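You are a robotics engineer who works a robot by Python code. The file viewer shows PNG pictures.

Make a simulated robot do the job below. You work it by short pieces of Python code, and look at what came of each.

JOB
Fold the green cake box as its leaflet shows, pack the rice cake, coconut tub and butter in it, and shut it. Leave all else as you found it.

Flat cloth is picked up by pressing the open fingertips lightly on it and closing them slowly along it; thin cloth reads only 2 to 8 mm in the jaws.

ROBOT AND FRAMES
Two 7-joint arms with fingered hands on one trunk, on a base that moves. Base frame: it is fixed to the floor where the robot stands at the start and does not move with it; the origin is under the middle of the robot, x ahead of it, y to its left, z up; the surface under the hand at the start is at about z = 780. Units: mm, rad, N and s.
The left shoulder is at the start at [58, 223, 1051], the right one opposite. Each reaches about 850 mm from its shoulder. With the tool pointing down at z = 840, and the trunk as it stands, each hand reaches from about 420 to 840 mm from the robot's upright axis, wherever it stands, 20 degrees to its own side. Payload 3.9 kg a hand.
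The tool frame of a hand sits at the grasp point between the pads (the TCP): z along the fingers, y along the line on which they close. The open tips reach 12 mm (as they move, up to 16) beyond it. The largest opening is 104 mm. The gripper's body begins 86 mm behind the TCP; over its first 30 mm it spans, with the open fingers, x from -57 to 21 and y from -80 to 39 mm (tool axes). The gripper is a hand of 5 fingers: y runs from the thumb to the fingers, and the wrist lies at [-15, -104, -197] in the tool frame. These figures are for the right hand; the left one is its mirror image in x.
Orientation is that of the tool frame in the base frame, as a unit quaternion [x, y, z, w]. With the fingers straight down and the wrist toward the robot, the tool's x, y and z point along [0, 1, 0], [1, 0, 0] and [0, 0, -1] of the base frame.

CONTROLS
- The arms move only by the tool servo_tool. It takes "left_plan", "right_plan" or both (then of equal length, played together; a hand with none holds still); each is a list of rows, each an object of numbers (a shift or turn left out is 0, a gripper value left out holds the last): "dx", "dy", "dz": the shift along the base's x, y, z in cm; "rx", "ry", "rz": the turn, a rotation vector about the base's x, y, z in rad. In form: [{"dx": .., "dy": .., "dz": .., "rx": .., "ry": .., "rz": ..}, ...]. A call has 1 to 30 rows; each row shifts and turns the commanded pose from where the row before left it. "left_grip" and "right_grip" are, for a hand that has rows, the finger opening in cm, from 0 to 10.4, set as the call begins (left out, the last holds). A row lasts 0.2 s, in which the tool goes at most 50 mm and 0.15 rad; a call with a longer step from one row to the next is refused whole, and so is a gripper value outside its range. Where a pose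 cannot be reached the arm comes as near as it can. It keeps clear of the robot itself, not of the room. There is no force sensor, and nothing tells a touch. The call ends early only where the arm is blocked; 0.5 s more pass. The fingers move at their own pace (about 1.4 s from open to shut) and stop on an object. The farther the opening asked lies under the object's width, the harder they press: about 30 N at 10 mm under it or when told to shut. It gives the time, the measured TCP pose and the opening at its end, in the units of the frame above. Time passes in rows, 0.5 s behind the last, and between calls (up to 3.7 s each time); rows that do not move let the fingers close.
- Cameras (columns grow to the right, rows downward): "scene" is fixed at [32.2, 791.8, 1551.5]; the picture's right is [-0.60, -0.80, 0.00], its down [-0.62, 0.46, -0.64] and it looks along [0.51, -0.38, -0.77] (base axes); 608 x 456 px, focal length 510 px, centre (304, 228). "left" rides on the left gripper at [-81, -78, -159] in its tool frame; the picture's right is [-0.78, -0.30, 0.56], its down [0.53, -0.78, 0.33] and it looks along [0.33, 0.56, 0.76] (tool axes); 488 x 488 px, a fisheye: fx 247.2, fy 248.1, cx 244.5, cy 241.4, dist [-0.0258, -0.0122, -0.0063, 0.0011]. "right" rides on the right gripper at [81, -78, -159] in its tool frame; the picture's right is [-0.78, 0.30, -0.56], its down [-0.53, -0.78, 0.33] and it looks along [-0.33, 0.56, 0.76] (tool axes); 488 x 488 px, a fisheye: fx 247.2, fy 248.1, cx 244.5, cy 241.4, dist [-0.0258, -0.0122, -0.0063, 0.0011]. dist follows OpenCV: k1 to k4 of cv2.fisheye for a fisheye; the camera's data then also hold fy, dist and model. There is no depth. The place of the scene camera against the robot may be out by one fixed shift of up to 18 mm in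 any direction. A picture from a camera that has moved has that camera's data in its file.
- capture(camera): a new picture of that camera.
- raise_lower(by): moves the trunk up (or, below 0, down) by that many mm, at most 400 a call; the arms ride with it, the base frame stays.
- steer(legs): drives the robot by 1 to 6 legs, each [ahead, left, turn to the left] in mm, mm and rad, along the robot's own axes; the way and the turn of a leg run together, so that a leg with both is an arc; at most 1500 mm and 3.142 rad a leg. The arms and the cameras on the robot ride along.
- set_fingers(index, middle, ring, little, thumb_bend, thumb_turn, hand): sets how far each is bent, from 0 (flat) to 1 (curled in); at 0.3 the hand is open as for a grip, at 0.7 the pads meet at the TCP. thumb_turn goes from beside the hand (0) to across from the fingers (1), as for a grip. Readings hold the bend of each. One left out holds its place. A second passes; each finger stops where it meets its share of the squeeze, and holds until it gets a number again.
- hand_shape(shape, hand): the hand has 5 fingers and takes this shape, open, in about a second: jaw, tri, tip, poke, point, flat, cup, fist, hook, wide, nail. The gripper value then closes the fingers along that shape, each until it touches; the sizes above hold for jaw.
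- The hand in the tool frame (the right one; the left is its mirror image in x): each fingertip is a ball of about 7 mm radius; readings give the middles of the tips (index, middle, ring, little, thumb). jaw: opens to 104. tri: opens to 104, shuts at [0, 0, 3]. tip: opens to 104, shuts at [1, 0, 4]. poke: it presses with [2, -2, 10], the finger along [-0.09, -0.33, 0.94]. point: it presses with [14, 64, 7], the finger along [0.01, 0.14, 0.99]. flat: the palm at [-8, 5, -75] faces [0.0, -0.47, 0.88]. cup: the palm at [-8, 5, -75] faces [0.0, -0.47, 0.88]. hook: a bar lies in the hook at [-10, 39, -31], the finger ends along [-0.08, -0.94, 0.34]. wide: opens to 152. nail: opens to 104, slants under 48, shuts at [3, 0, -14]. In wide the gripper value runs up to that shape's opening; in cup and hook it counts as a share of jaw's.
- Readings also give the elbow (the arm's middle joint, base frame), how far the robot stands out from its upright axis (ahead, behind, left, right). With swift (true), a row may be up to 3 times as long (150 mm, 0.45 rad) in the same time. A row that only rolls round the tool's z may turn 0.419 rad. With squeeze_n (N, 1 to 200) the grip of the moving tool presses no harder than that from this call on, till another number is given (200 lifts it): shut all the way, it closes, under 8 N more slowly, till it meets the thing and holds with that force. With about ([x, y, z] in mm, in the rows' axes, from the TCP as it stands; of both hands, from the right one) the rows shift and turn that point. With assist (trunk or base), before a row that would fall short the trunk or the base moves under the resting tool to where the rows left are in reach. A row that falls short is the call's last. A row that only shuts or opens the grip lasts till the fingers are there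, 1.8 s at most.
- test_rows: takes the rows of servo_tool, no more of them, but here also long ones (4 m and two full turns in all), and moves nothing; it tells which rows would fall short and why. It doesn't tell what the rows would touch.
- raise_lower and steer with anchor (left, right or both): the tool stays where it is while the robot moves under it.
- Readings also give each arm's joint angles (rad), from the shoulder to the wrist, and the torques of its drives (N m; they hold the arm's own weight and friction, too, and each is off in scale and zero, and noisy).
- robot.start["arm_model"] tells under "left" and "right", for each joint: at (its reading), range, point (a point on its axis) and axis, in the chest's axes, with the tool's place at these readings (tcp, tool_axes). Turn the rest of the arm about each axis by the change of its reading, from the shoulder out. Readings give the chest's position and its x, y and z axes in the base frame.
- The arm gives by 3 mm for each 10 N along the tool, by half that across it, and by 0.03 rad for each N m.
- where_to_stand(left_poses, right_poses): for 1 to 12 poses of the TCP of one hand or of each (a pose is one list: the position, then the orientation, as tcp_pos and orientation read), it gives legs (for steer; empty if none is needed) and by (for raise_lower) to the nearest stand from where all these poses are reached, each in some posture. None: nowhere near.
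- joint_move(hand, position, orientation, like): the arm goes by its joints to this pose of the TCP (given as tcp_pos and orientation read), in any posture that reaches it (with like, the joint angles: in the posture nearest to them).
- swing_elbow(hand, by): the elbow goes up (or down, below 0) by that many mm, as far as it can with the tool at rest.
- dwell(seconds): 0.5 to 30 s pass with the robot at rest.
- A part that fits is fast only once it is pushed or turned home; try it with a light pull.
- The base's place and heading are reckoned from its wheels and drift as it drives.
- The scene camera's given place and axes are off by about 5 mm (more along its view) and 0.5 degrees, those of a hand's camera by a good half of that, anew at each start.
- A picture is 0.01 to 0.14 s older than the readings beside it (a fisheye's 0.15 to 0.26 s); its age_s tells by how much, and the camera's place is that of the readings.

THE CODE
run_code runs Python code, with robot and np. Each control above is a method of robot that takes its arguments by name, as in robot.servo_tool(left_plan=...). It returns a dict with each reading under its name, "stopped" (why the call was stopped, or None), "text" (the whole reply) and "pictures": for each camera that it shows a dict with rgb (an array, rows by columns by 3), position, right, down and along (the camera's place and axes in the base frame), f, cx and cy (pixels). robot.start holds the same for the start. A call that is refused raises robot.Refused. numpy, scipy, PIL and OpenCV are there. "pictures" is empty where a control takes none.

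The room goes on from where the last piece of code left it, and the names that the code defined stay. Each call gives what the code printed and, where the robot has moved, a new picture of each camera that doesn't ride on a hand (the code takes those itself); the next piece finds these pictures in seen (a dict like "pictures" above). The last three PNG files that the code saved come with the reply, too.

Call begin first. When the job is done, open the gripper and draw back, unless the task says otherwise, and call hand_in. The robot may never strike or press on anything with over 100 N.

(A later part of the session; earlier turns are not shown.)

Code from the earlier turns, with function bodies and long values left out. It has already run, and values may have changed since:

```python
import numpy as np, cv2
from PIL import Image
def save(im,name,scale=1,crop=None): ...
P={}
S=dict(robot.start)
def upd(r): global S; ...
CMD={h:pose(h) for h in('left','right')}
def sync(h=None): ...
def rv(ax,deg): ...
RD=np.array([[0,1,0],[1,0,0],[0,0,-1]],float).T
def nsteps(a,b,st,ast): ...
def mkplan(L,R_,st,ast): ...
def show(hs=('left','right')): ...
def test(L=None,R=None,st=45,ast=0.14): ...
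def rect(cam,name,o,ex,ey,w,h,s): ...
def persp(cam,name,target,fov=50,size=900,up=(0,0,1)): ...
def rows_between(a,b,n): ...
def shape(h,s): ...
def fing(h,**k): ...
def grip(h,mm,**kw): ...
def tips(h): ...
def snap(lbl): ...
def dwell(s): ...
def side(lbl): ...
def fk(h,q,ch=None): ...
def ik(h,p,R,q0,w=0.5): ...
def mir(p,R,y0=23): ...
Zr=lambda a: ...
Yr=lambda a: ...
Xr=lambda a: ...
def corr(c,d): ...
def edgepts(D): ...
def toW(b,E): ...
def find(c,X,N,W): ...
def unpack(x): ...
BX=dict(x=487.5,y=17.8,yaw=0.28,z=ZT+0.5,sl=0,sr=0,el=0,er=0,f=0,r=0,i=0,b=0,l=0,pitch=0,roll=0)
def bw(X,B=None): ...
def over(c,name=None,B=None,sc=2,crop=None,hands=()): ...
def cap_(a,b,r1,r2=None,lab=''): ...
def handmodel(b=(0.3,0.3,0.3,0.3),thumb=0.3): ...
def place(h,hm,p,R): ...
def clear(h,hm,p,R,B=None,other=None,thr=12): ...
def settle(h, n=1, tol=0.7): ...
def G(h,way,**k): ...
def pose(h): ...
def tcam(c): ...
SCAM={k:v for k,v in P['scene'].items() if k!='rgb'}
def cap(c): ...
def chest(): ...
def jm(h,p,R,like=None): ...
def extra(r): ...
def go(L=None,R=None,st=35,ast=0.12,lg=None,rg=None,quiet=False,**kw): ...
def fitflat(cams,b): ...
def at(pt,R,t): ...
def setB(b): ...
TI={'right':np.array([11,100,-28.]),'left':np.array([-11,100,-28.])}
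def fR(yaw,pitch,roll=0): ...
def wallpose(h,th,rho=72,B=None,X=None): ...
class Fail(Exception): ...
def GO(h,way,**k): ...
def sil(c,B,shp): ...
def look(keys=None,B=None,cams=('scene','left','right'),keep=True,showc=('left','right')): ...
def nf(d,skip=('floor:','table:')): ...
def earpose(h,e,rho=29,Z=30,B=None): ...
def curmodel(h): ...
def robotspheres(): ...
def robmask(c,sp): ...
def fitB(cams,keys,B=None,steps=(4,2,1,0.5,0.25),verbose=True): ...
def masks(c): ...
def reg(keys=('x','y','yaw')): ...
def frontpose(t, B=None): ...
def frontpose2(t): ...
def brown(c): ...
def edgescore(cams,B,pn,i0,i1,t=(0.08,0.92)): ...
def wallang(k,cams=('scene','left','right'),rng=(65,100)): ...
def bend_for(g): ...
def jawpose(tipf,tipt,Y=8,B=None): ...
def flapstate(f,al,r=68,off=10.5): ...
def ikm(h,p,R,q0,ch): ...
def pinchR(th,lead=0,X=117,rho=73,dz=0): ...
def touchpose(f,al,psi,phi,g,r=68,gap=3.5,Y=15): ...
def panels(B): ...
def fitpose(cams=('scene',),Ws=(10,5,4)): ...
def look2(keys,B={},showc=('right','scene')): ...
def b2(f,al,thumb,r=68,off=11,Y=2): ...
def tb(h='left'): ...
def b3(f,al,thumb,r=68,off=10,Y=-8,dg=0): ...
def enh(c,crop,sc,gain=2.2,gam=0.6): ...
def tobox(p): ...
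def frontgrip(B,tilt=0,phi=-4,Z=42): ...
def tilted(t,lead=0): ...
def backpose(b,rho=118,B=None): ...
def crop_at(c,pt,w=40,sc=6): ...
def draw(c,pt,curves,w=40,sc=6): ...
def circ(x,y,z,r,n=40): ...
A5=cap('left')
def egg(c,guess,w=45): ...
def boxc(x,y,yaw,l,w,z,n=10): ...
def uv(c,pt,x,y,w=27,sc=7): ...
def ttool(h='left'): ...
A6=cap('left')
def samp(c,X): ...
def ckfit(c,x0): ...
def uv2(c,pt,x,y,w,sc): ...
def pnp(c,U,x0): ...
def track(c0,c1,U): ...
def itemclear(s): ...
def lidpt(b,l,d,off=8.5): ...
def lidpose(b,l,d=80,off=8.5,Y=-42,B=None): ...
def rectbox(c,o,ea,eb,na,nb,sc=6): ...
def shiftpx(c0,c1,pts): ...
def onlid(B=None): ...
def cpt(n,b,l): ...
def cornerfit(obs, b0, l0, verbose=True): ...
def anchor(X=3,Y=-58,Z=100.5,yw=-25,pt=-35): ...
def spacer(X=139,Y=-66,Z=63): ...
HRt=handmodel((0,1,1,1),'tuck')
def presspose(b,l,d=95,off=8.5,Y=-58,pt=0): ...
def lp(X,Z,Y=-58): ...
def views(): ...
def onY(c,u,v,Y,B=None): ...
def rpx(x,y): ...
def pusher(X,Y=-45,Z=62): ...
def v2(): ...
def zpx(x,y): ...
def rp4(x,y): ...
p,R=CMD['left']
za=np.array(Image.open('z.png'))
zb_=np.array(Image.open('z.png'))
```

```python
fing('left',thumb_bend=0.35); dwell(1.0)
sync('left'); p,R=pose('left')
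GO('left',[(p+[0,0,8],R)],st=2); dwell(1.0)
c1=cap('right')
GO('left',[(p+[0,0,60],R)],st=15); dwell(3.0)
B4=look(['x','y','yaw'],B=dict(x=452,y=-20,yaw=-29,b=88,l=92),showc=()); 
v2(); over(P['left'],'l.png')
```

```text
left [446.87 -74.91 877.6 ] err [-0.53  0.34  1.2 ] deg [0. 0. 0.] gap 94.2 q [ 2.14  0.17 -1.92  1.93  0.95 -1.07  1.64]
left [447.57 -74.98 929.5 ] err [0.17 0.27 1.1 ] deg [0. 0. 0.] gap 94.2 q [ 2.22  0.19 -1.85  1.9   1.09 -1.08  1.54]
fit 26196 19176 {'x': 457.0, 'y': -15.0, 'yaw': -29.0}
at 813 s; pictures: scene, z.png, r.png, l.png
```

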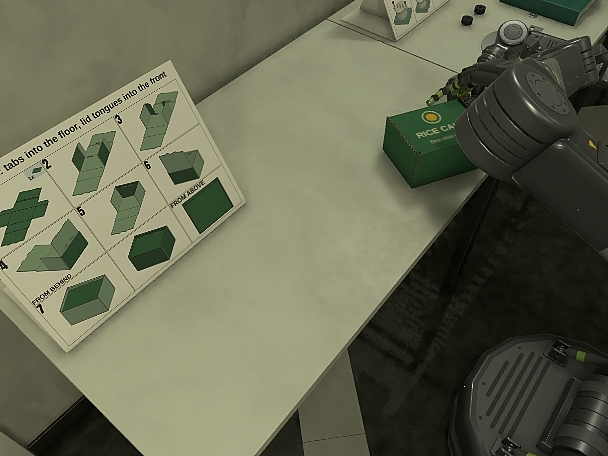

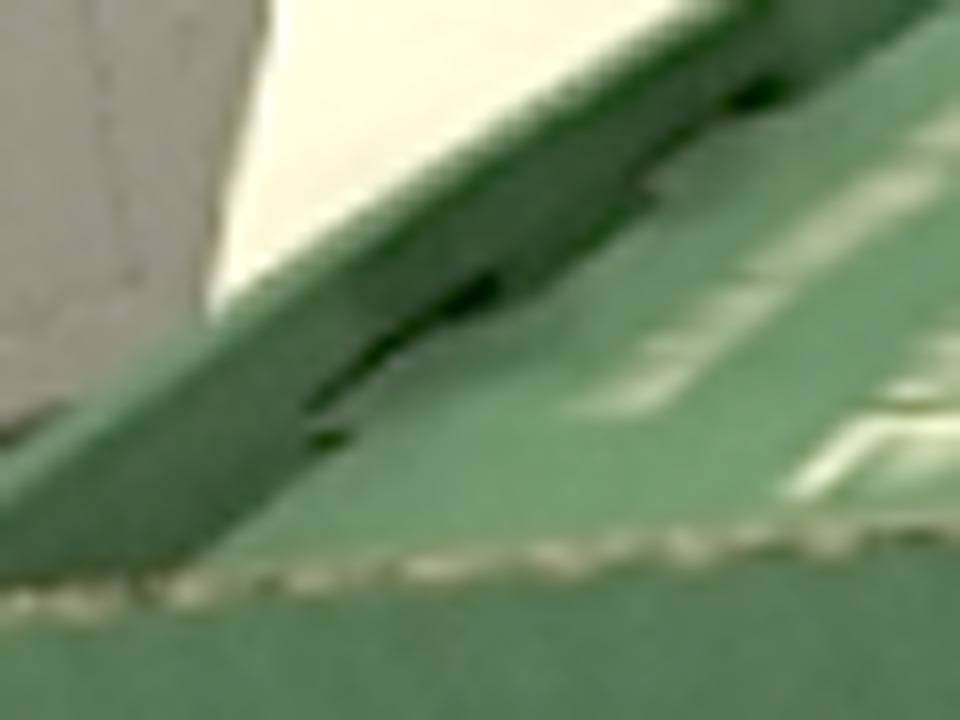

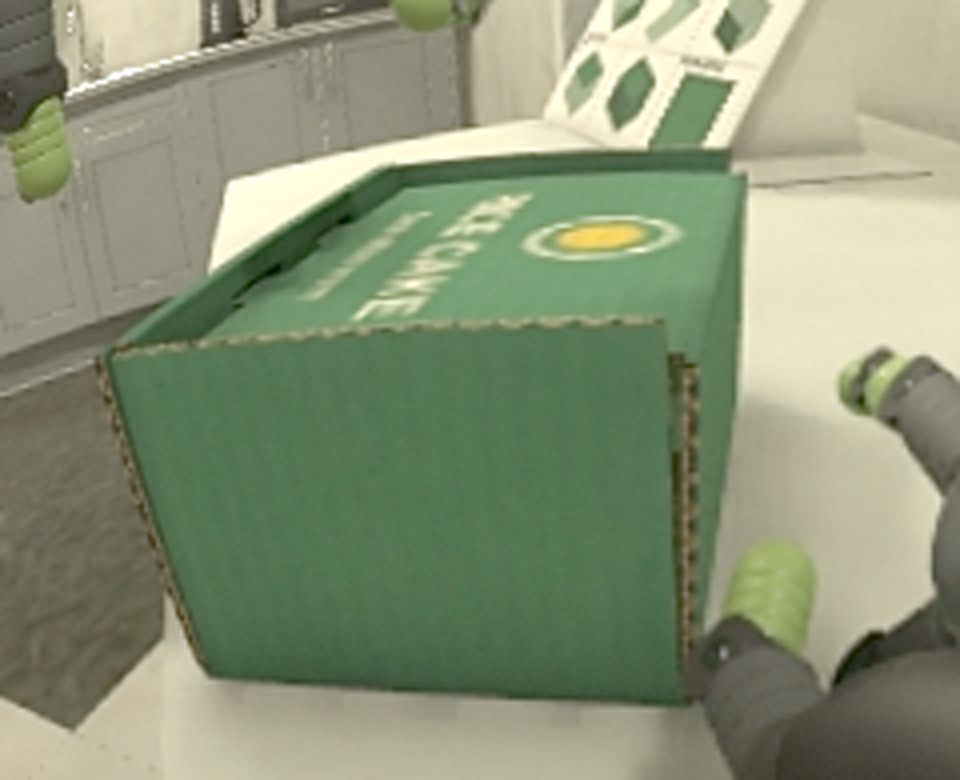

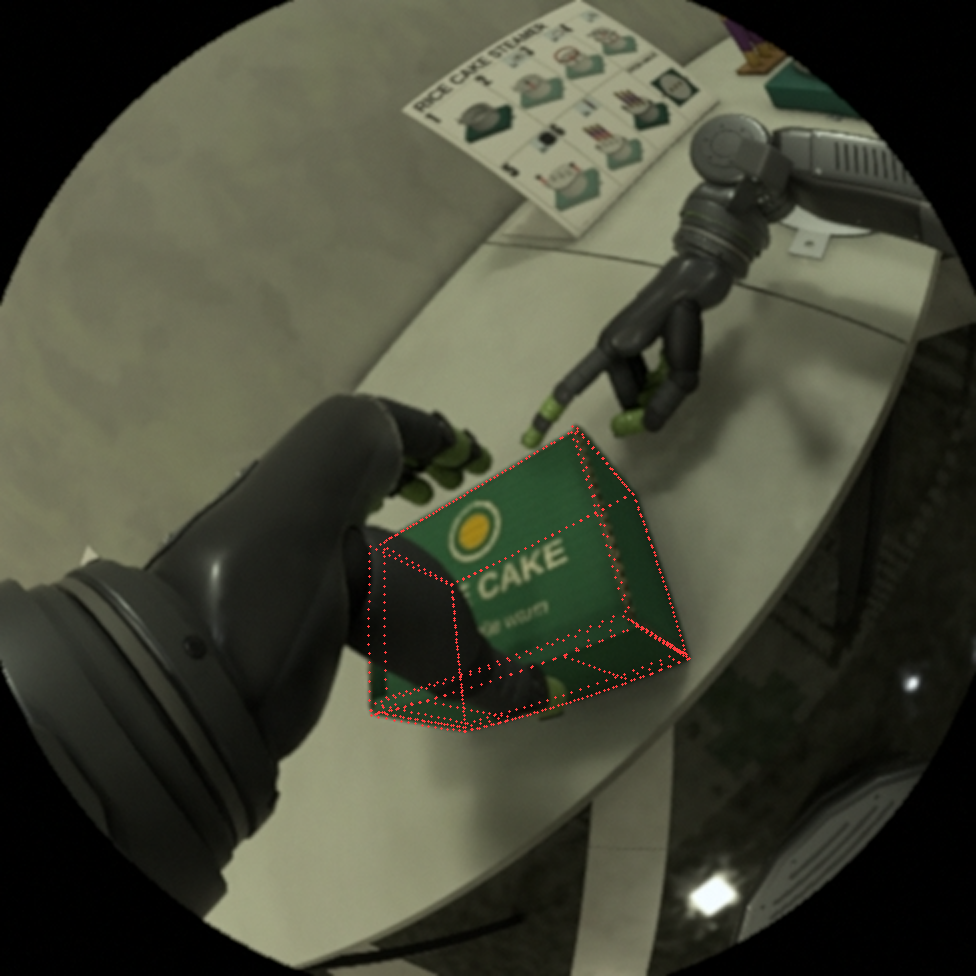

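```python
sync('right'); p,R=pose('right'); ey=Zr(BX['yaw'])@np.array([0,1,0]); ex=Zr(BX['yaw'])@np.array([1,0,0])
GO('right',[(p+ex*8-ey*60+[0,0,15],R),(p-ey*90+[0,0,110],R)],st=20)
sync('left')
Rv=Zr(BX['yaw'])@RD
camoff=Rv@np.array([-81,-78,-159])
pv=bw([25,-10,285])-camoff
test(L=[(pv,Rv)])
GO('left',[(pv,Rv)],st=25)
Lv=cap('left'); cap('scene')
Image.fromarray(rectbox(Lv,[145,100,85],[0,-1,0],[-1,0,0],200,165,5)).save('top.png')
save(Lv,'l.png',2)
Image.fromarray(np.vstack([enh(A5,(140,50,400,220),4),enh(A6,(190,20,450,190),4)])).save('lf.png')
```

```text
right [ 473.4  -270.44  900.6 ] err [-0.16  0.14 -1.1 ] deg [-0.15 -0.11  0.14] gap 50.9 q [ 1.12  0.99 -0.65  1.28  2.23 -1.48 -0.49]
every row is in reach
left fingertips at the last pose, as now bent (base frame): [[614.0, 118.0, 903.0], [622.0, 134.0, 902.0], [626.0, 149.0, 906.0], [628.0, 165.0, 924.0], [511.0, 154.0, 903.0]]
left [581.14  -4.96 906.2 ] err [-0.37 -2.13 -0.6 ] deg [ 0.15 -0.06 -0.04] gap 94.2 q [ 2.05  0.27 -1.85  1.38  1.5  -0.91  0.7 ]
at 817 s; pictures: scene, top.png, l.png, lf.png
```

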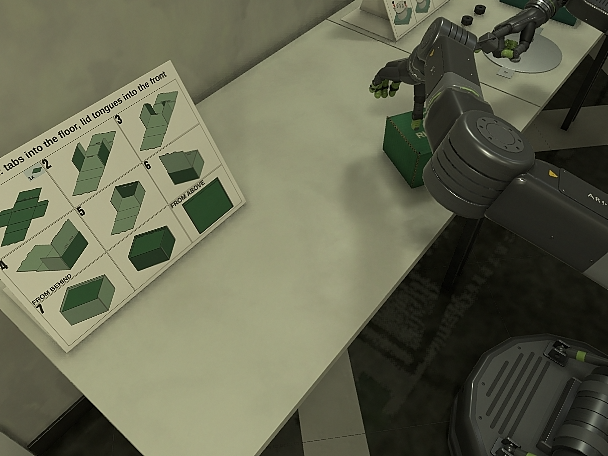

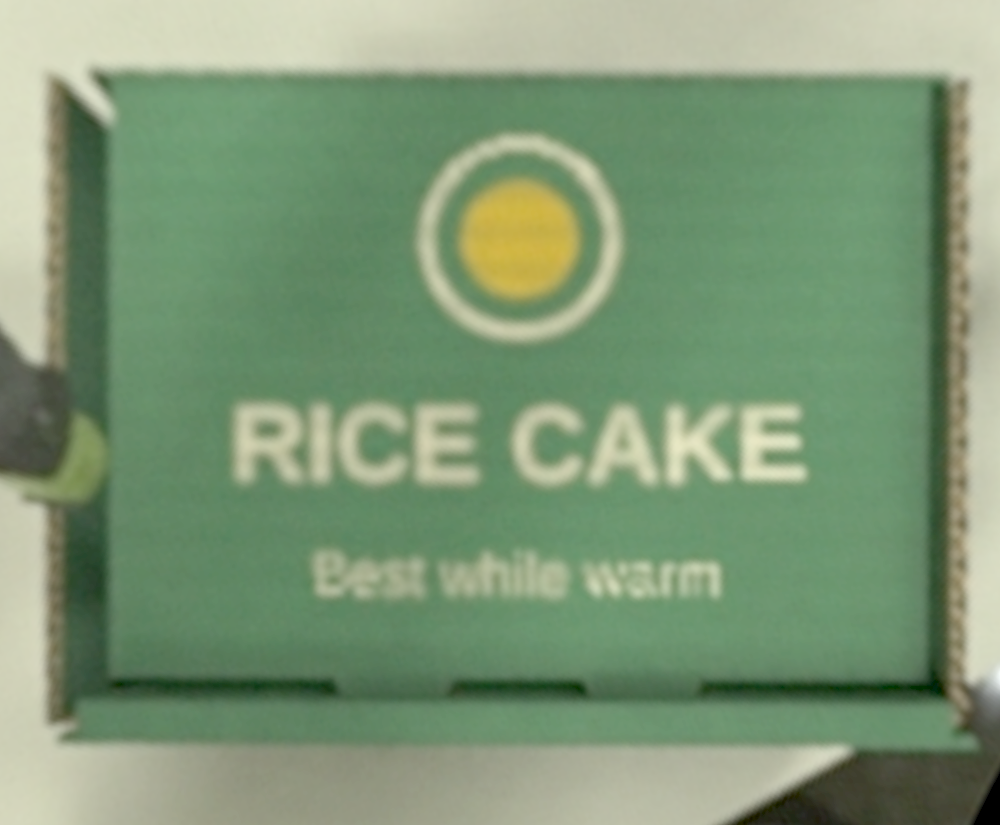

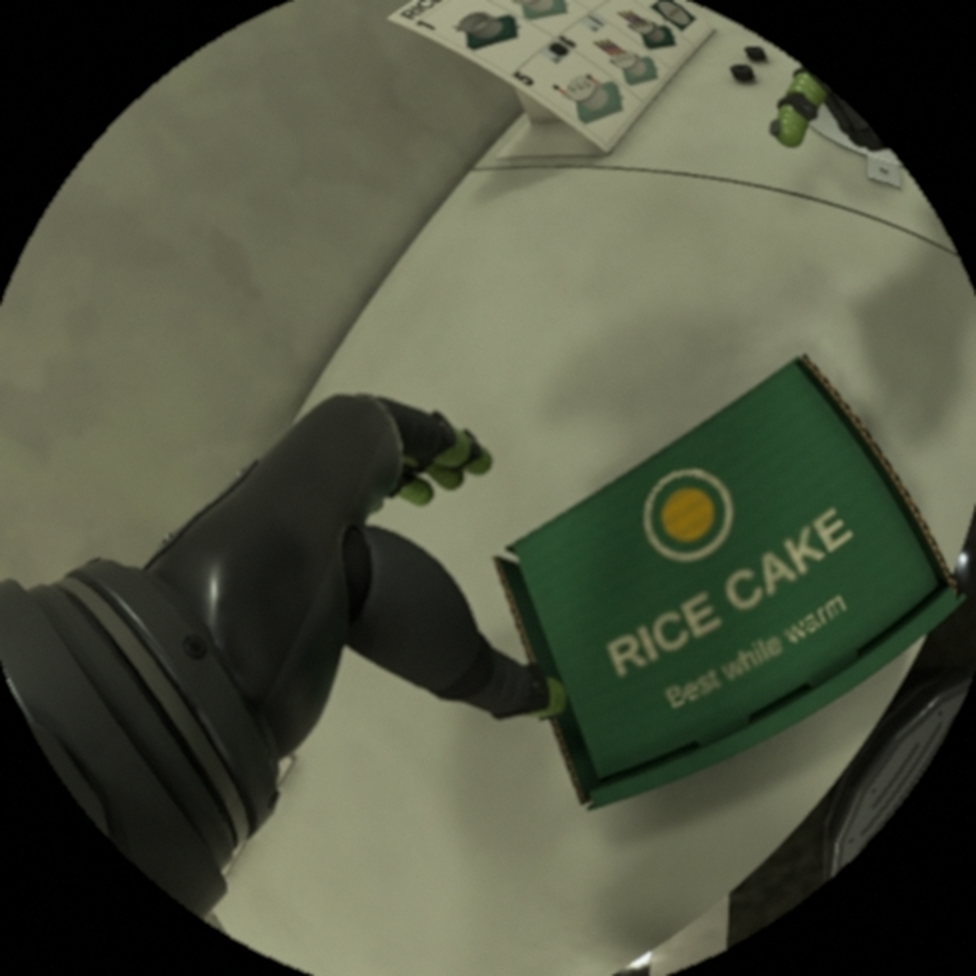

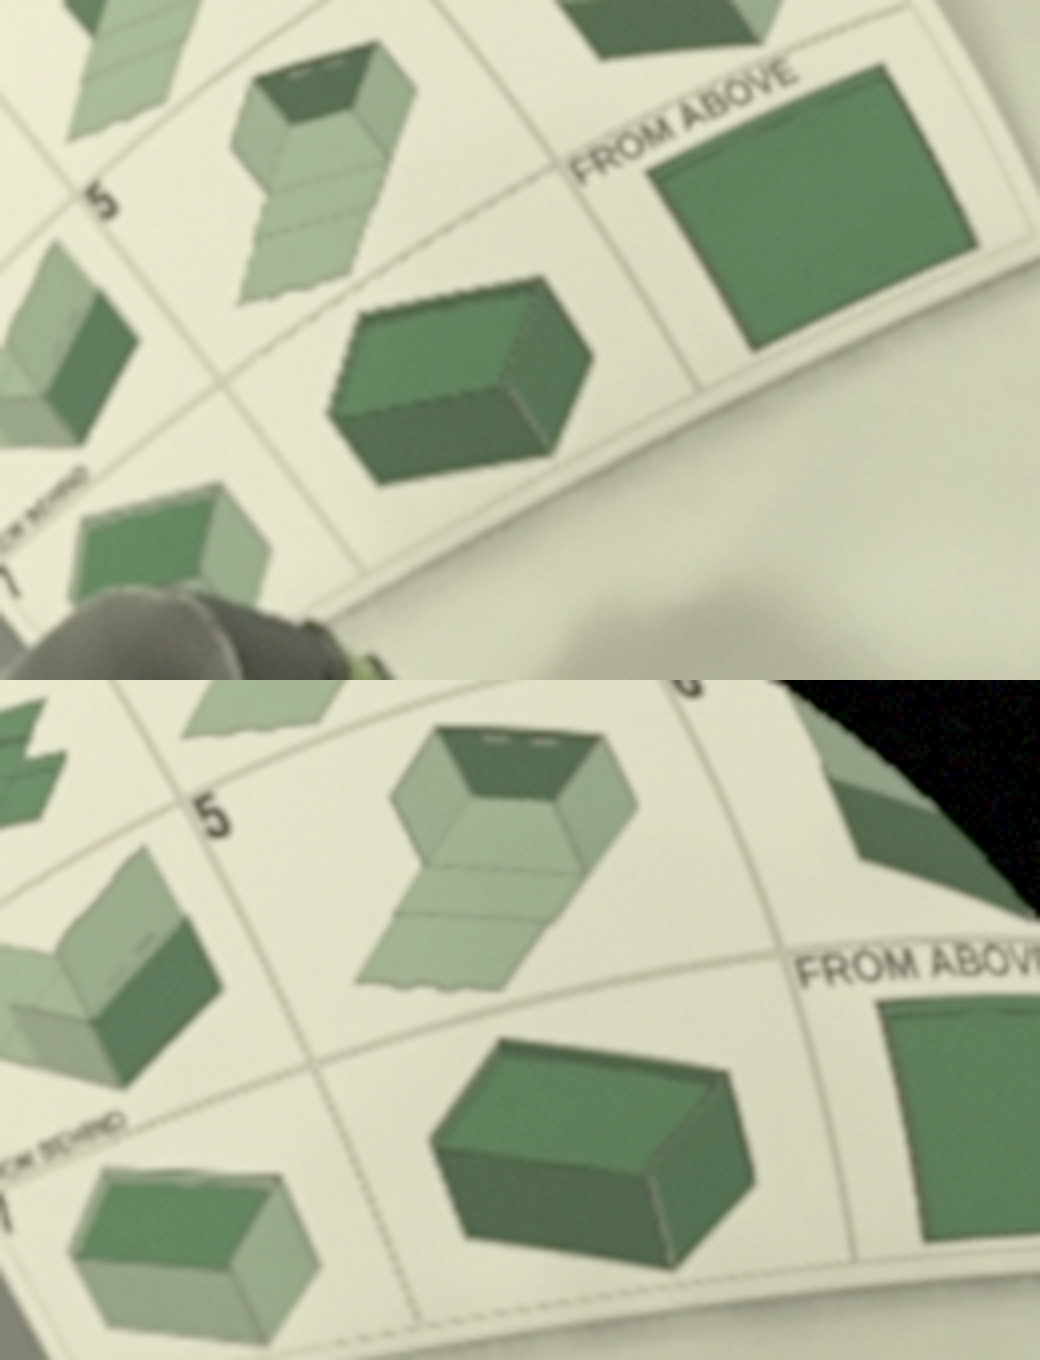

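```python
s0=dict(SCAM,rgb=robot.start['pictures']['scene']['rgb'])
Bf=dict(BX,sl=0,sr=0,el=0,er=0,f=0,r=0,i=0,b=0,l=0)
over(s0,'s0.png',Bf,sc=2)
save(cap('scene'),'s1.png',2)
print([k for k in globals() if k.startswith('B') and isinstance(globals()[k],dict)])
```

```text
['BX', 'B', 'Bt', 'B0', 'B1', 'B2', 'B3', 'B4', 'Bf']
at 817 s; pictures: s0.png, s1.png
```

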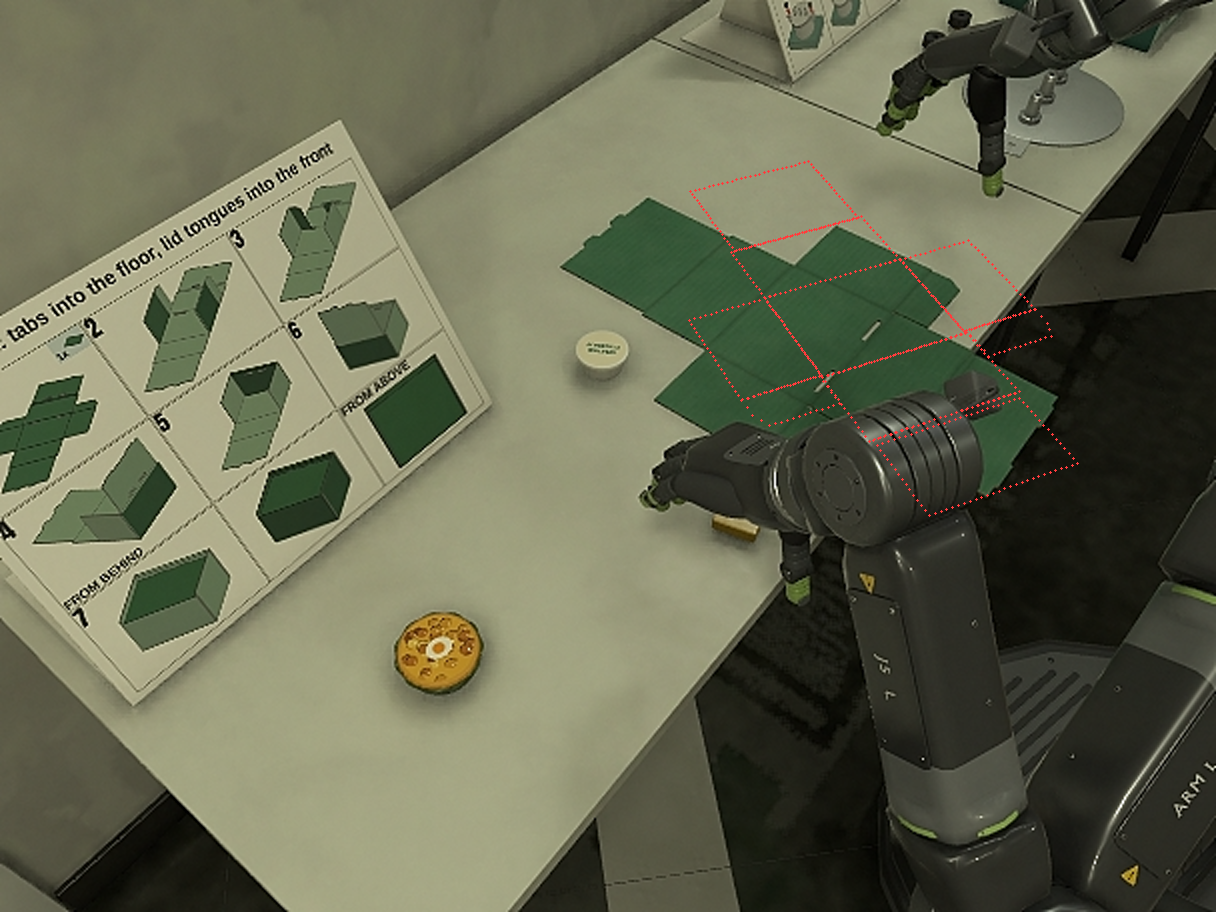

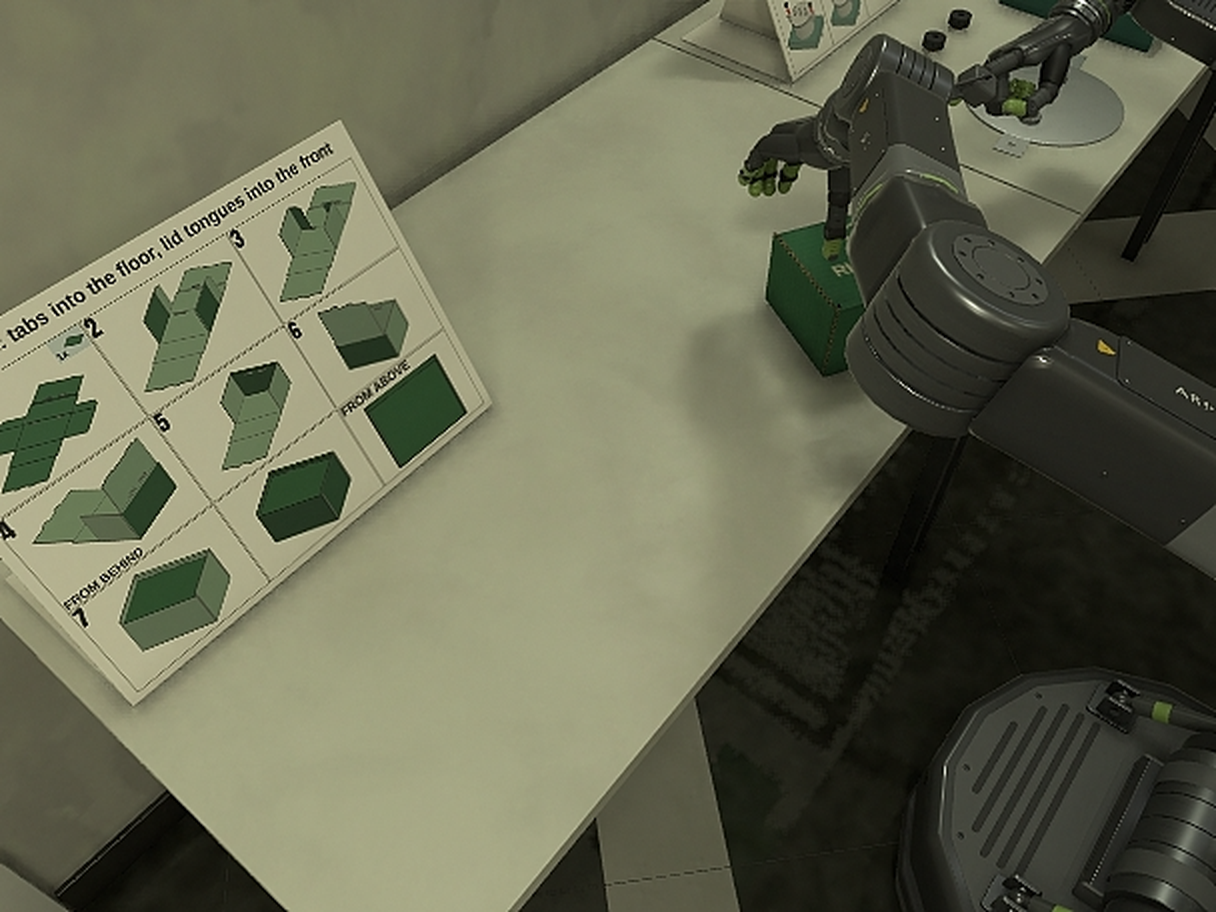

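```python
Rw=Zr(BX['yaw'])@RD
GO('left',[(bw([66,-8,150]),Rw)],st=25)
shape('left','wide'); grip('left',152); dwell(1.5); print(ttool('left').tolist(),S['left_bend'],S['left_finger_gap'])
# side view from the right hand
GO('right',[at(bw([110,-170,75]),Zr(BX['yaw'])@fR(90,12,40),TI['right'])],st=25)
B4=look(['x','y','yaw'],showc=('left','right'))
```

```text
left [509.71 -53.71 930.  ] err [-1.13  0.28 -0.8 ] deg [ 0.09 -0.21  0.12] gap 94.2 q [ 2.16  0.21 -1.84  1.58  1.45 -0.98  0.98]
[[-5.5, 82.2, -13.9], [10.1, 82.9, -13.6], [27.3, 83.6, -17.4], [46.5, 78.9, -38.1], [0.7, -83.3, -14.7]] [0.14, 0.16, 0.13, 0.0, 0.0, 1.0] 152.0
right [ 399.52 -270.46  806.9 ] err [ 1.52 -3.15 -0.4 ] deg [ 0.25  0.04 -0.06] gap 50.9 q [ 0.65  1.25 -0.59  1.62  2.37 -1.1  -0.64]
fit 18483 17846 {'x': 457.0, 'y': -12.2, 'yaw': -28.9}
at 823 s; pictures: scene, l.png, r.png
```

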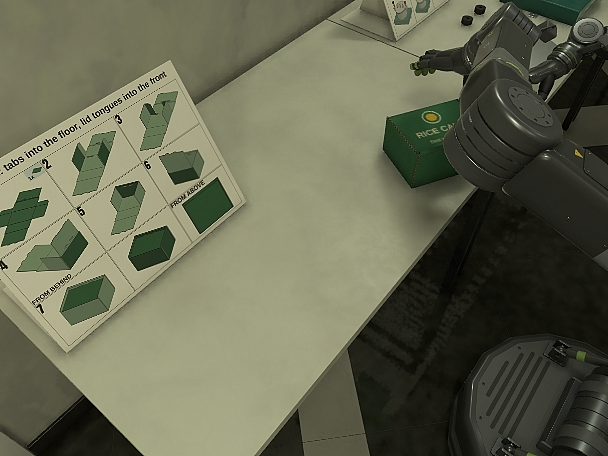

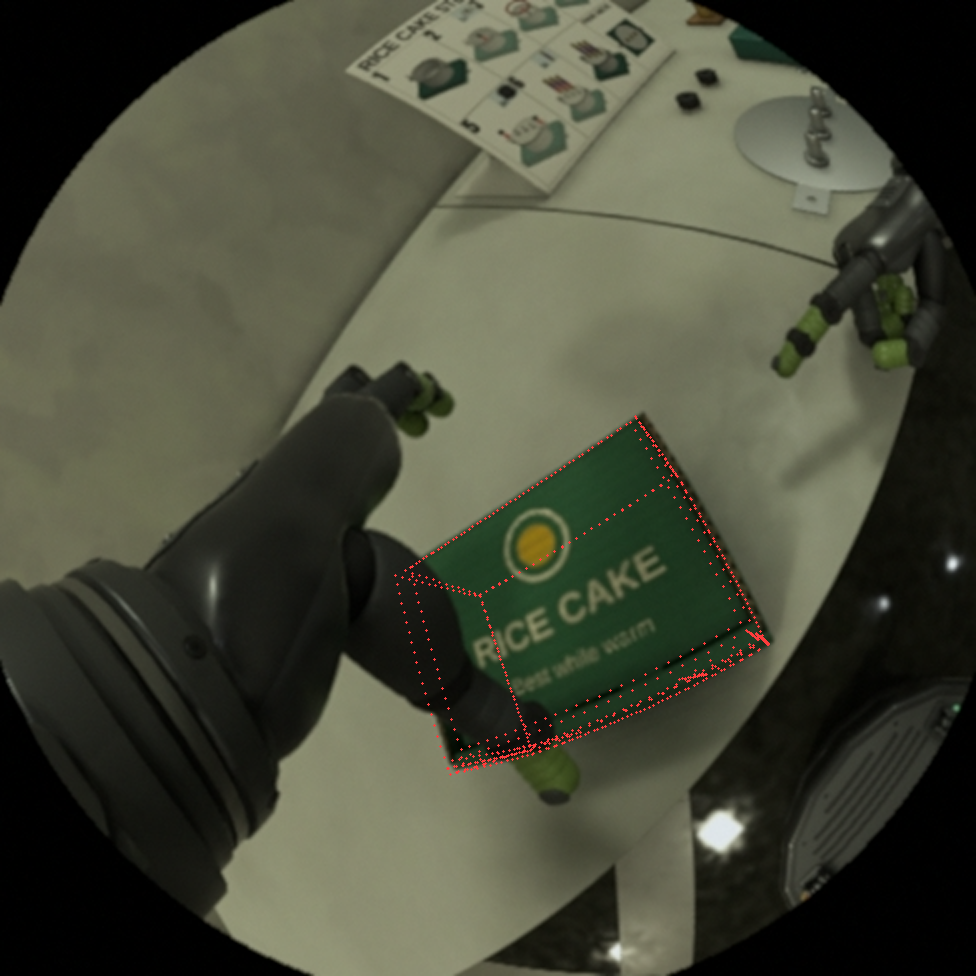

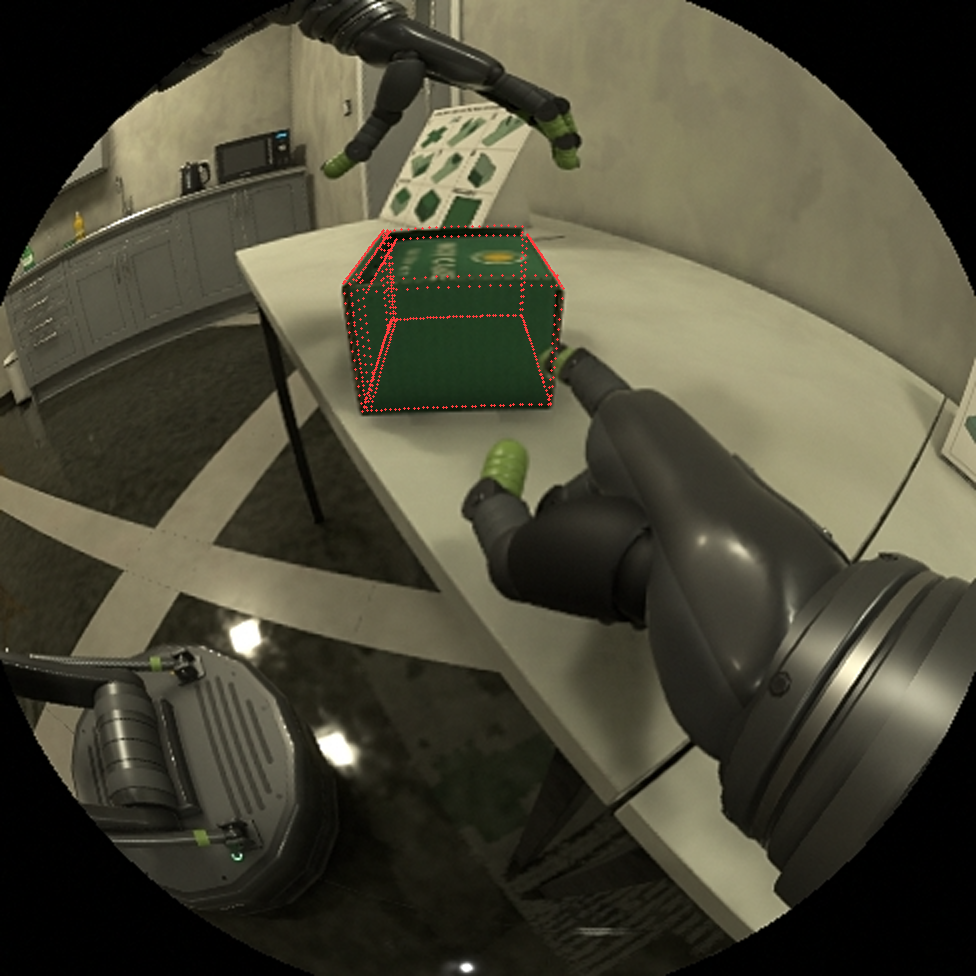

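```python
BX.update(y=-14)
Rw=Zr(BX['yaw'])@Yr(3.6)@RD
GO('right',[at(bw([150,-120,70]),Zr(BX['yaw'])@fR(92,12,40),TI['right'])],st=20)
GO('left',[(bw([62,-8,95]),Rw)],st=15); settle('left')
GO('left',[(bw([62,-8,76]),Rw)],st=4); print(tb('left'))
cap('right'); cap('left')
Image.fromarray(enh(P['right'],(70,40,330,260),4)).save('r.png'); over(P['left'],'l.png')
```

```text
right [ 459.88 -243.5   804.  ] err [0.46 0.98 1.7 ] deg [-0.16  0.31 -0.17] gap 50.9 q [ 0.9   1.02 -0.7   1.4   2.21 -1.22 -0.57]
left [506.17 -50.98 877.5 ] err [-1.25 -0.01  1.7 ] deg [-0.19  0.15 -0.13] gap 152.0 q [ 2.08  0.19 -1.89  1.57  1.41 -0.95  0.99]
left [506.85 -50.73 854.5 ] err [-0.57  0.23 -2.3 ] deg [ 0.12 -0.22  0.34] gap 152.0 q [ 2.03  0.18 -1.92  1.56  1.35 -0.93  1.03]
[[144.31 -13.11  82.6 ]
 [144.9    2.49  82.31]
 [145.73  19.69  86.12]
 [142.17  38.79 107.14]
 [-20.87  -7.93  93.4 ]]
at 827 s; pictures: scene, r.png, l.png
```

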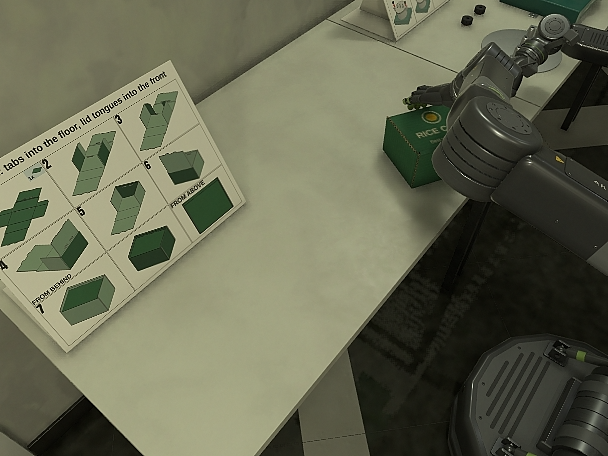

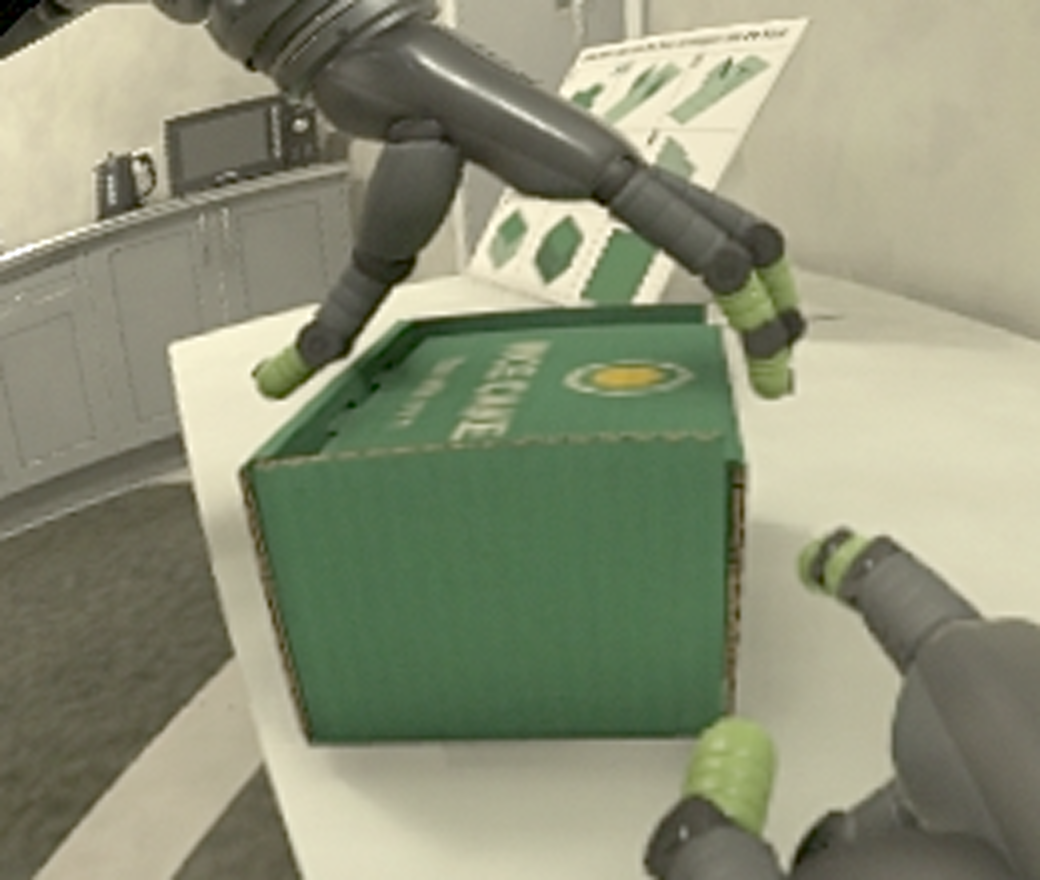

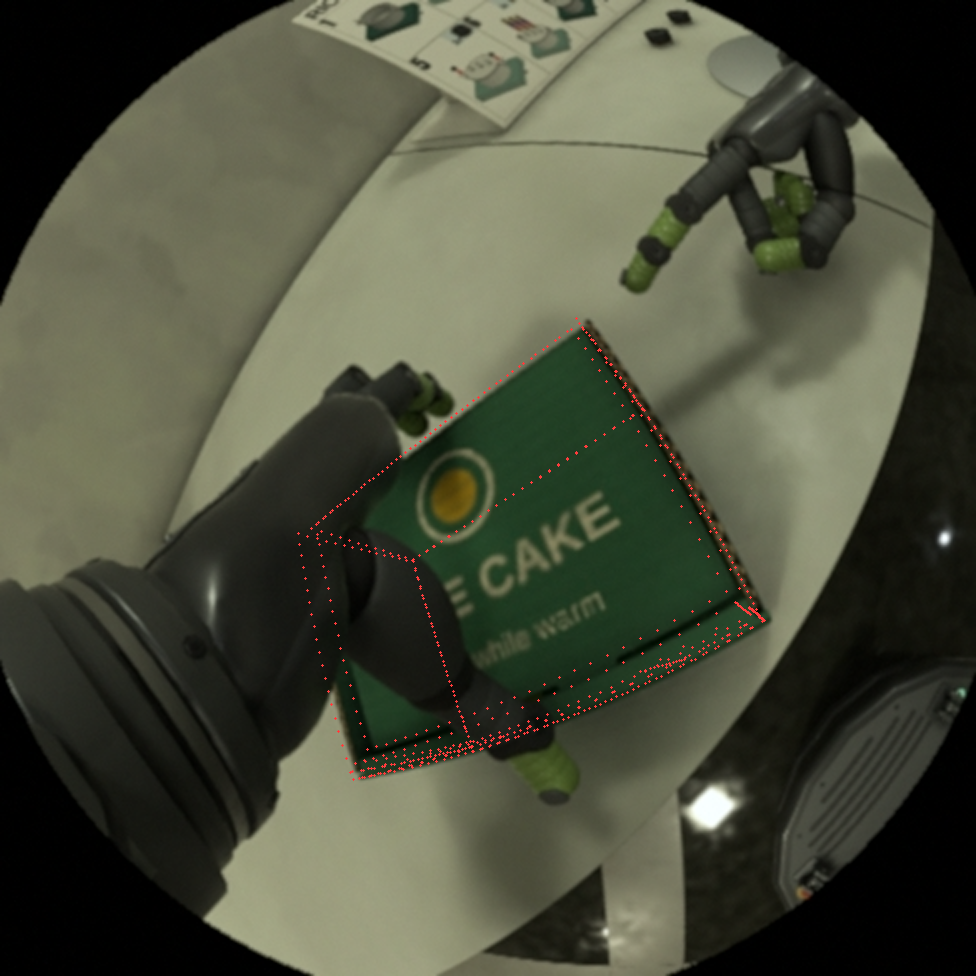

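```python
GO('left',[(bw([59.5,-8,73]),Rw)],st=2)
cb=cap('right')
grip('left',110,squeeze_n=20); dwell(2.0); show(['left']); print(tb('left'),S['left_bend'])
ca=cap('right'); cap('left')
Image.fromarray(enh(ca,(70,40,330,260),4)).save('r.png')
Image.fromarray(np.vstack([np.hstack([enh(c,(130,115,190,165),9),enh(c,(225,135,285,185),9)]) for c in (cb,ca)])).save('z.png')
```

```text
left [505.29 -50.76 850.9 ] err [ 0.07 -1.   -2.9 ] deg [ 0.02 -0.27  0.5 ] gap 152.0 q [ 2.03  0.18 -1.92  1.57  1.35 -0.92  1.04]
left [507.11 -50.9  852.5 ] err [ 1.89 -1.14 -1.3 ] deg [ 0.12 -0.23  0.5 ] gap 140.4 q [ 2.03  0.18 -1.92  1.56  1.35 -0.92  1.03]
[[136.24 -13.35  74.09]
 [135.38   3.45  72.29]
 [135.31  19.74  75.35]
 [129.23  35.02  94.6 ]
 [-19.95  -9.37  89.76]] [0.21, 0.22, 0.21, 0.19, 0.0, 1.0]
at 831 s; pictures: scene, r.png, z.png
```

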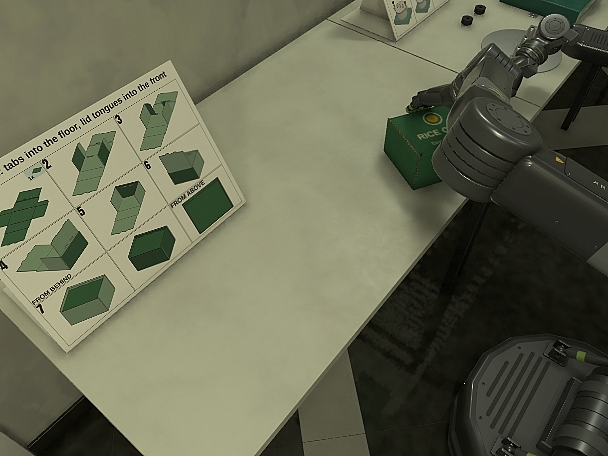

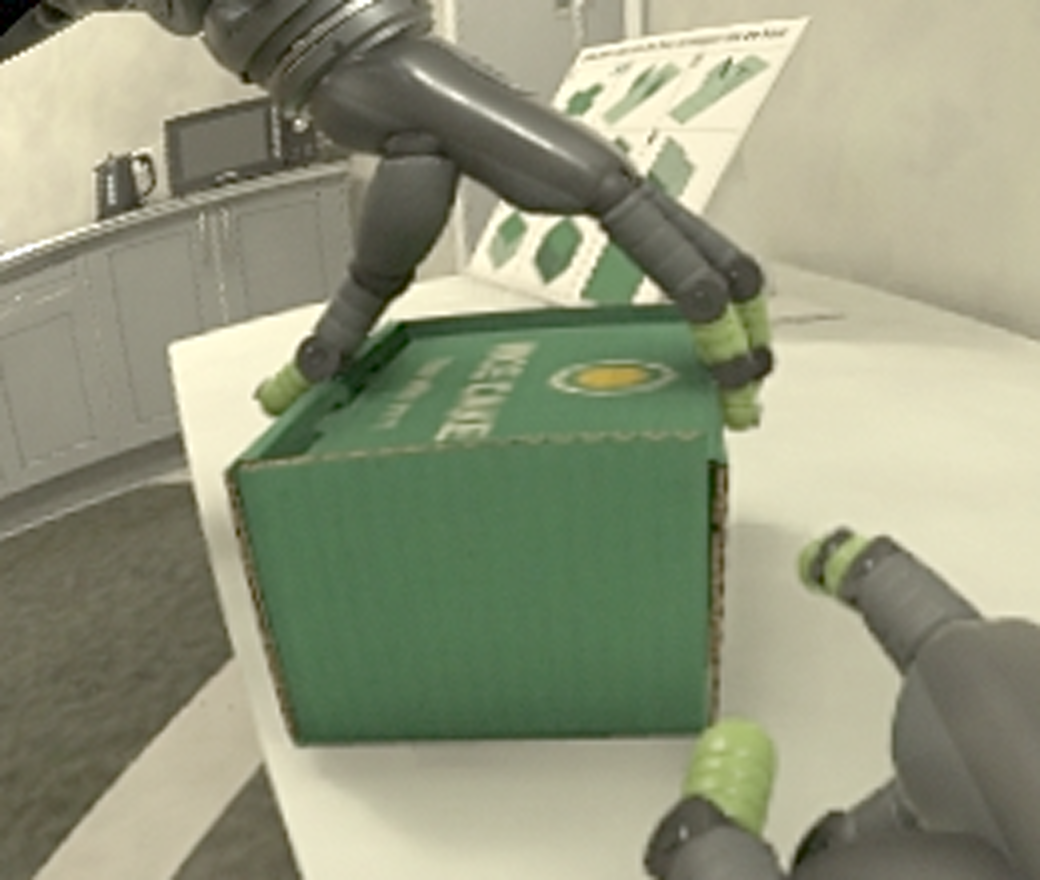

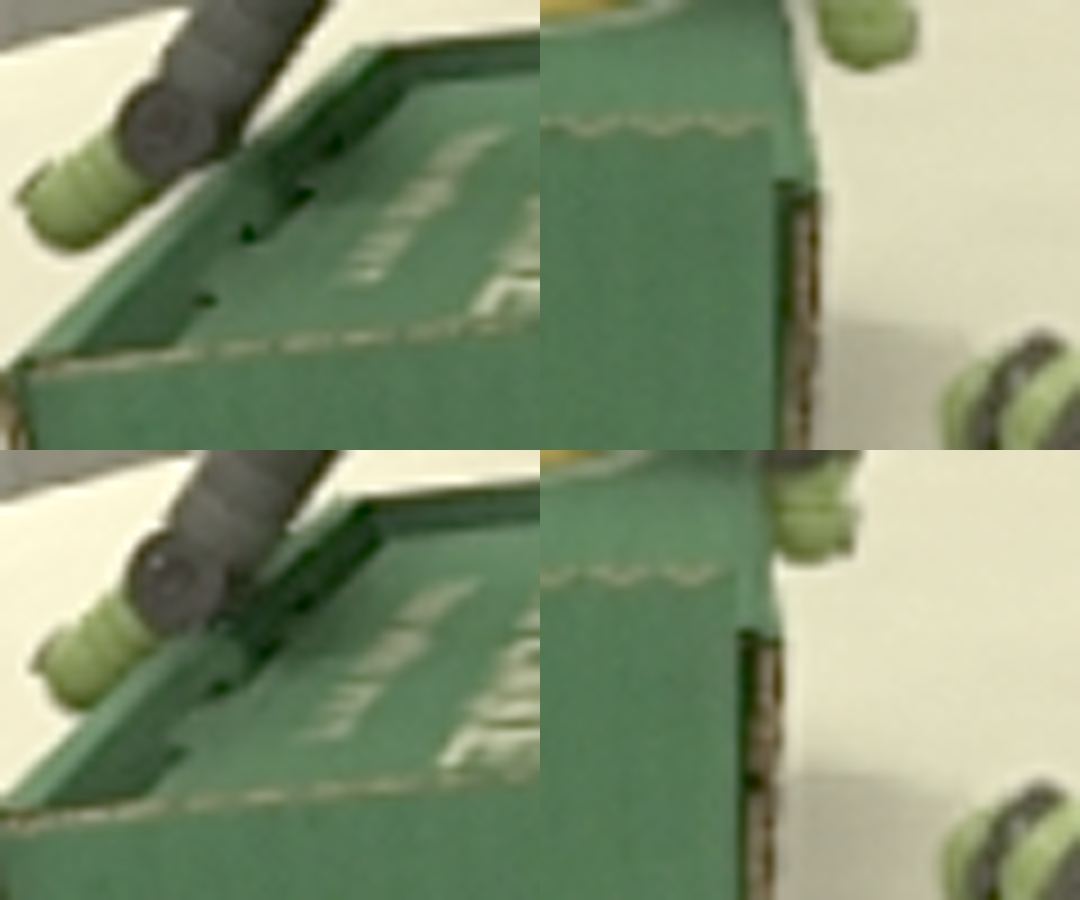

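```python
grip('left',152); dwell(1.0)
sync('left'); p,R=pose('left')
GO('left',[(p+[0,0,20],R),(p+[0,0,75],R)],st=12)
B4=look(['x','y','yaw'],B=dict(x=453.5,y=-12),showc=())
Rs=Zr(BX['yaw'])@RD
GO('left',[(bw([-60,-45,150]),Rs)],st=25)
shape('left','fist'); dwell(1.5); print(ttool('left').tolist(),S['left_bend'])
def pusher2(X,Y=-50,Z=70,ro=80): return at(bw([X,Y,Z]),Zr(BX['yaw'])@fR(92,14,ro),TI['right'])
HF=handmodel((1,1,1,1),'tuck')
print(clear('right',HRt,*pusher2(140),thr=25)); print(clear('left',HF,bw([-44,-50,6]),Rs,thr=20))
test(R=[pusher2(160,-120),pusher2(160),pusher2(115)])
test(L=[(bw([-65,-50,60]),Rs),(bw([-60,-50,6]),Rs),(bw([-40,-50,6]),Rs)])
```

```text
left [505.83 -50.69 925.4 ] err [ 0.27 -0.17 -2.1 ] deg [-0.06 -0.15 -0.  ] gap 151.7 q [ 2.13  0.2  -1.81  1.54  1.49 -1.04  0.93]
fit 19442 18719 {'x': 454.8, 'y': -10.0, 'yaw': -29.0}
left [382.65 -18.92 928.9 ] err [ 2.2   1.35 -1.9 ] deg [-0.12 -0.3  -0.36] gap 151.7 q [ 2.26  0.36 -1.8   2.1   1.32 -1.09  1.36]
[[-6.2, -4.6, -57.6], [9.8, -6.9, -57.0], [25.1, -10.0, -61.3], [36.1, -10.2, -67.4], [-18.8, 17.9, -20.5]] [1.0, 1.0, 1.0, 1.0, 0.86, 0.85]
{'sr:thumb_tip': 3, 'b:index_tip': 4, 'b:index': 7, 'l:thumb_tip': 7, 'l:index': 8, 'l:index_tip': 9, 'sr:index': 12, 'b:thumb_tip': 17, 'sr:index_tip': 21, 'table:little': 23}
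{'f:thumb_tip': -4, 'er:thumb_tip': -1, 'i:thumb_tip': 2, 'f:palm': 3, 'f:little': 4, 'r:little': 4, 'r:palm': 4, 'f:ring': 5, 'f:middle': 5, 'f:index': 5, 'r:ring': 6, 'r:middle': 6, 'r:index': 6, 'er:palm': 7, 'er:middle': 8, 'er:index': 8, 'i:palm': 11, 'sr:thumb_tip': 12, 'i:little': 12, 'i:ring': 12, 'i:middle': 12, 'i:index': 12, 'l:ring': 17, 'l:middle': 17, 'l:palm': 17, 'l:index': 17, 'l:little': 18, 'er:ring': 19, 'sr:palm': 20}
every row is in reach
right fingertips at the last pose, as now bent (base frame): [[539.0, 21.0, 852.0], [491.0, -78.0, 852.0], [494.0, -87.0, 839.0], [499.0, -94.0, 829.0], [494.0, -24.0, 866.0]]
every row is in reach
left fingertips at the last pose, as now bent (base frame): [[384.0, 59.0, 843.0], [386.0, 75.0, 842.0], [387.0, 90.0, 847.0], [390.0, 102.0, 852.0], [402.0, 40.0, 806.0]]
at 840 s; pictures: scene
```

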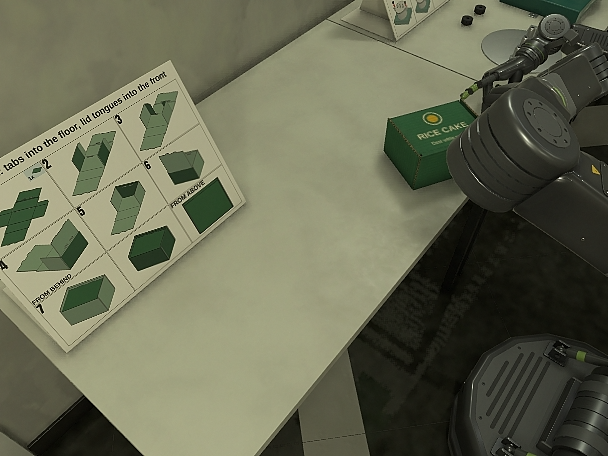

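```python
GO('left',[(bw([-62,-50,80]),Rs),(bw([-56,-50,8]),Rs)],st=20); settle('left')
GO('right',[pusher2(160,-120),pusher2(155),pusher2(146)],st=14); settle('right')
GO('left',[(bw([-42,-50,6]),Rs)],st=3)
print(tobox(pose('left')[0]),tb('right')[0]); tq0=np.array(S['right_joint torques']); tl0=np.array(S['left_joint torques']); print(tq0,tl0)
cb=cap('right'); cap('left')
over(cb,'r.png'); over(P['left'],'l.png')
```

```text
left [380.62 -23.36 787.5 ] err [-0.91  3.22 -1.3 ] deg [-0.01 -0.26 -0.36] gap 96.0 q [ 1.97  0.27 -2.    2.11  0.85 -1.06  1.61]
right [ 461.04 -155.7   846.6 ] err [-1.42 -0.06  2.5 ] deg [-0.13  0.1  -0.08] gap 50.9 q [ 0.95  0.9  -0.79  1.42  2.34 -1.16  0.08]
left [393.06 -33.86 785.4 ] err [-0.71 -0.49 -1.4 ] deg [-0.24  0.27  0.21] gap 96.0 q [ 1.97  0.25 -2.    2.04  0.88 -1.03  1.59]
[-42.39 -50.77   4.6 ] [144.6  -48.02  70.58]
[20.27  4.84  5.22  4.46  1.54  0.12  0.07] [12.79 -0.11  7.39  0.2  -0.5  -0.04 -0.03]
at 847 s; pictures: scene, r.png, l.png
```

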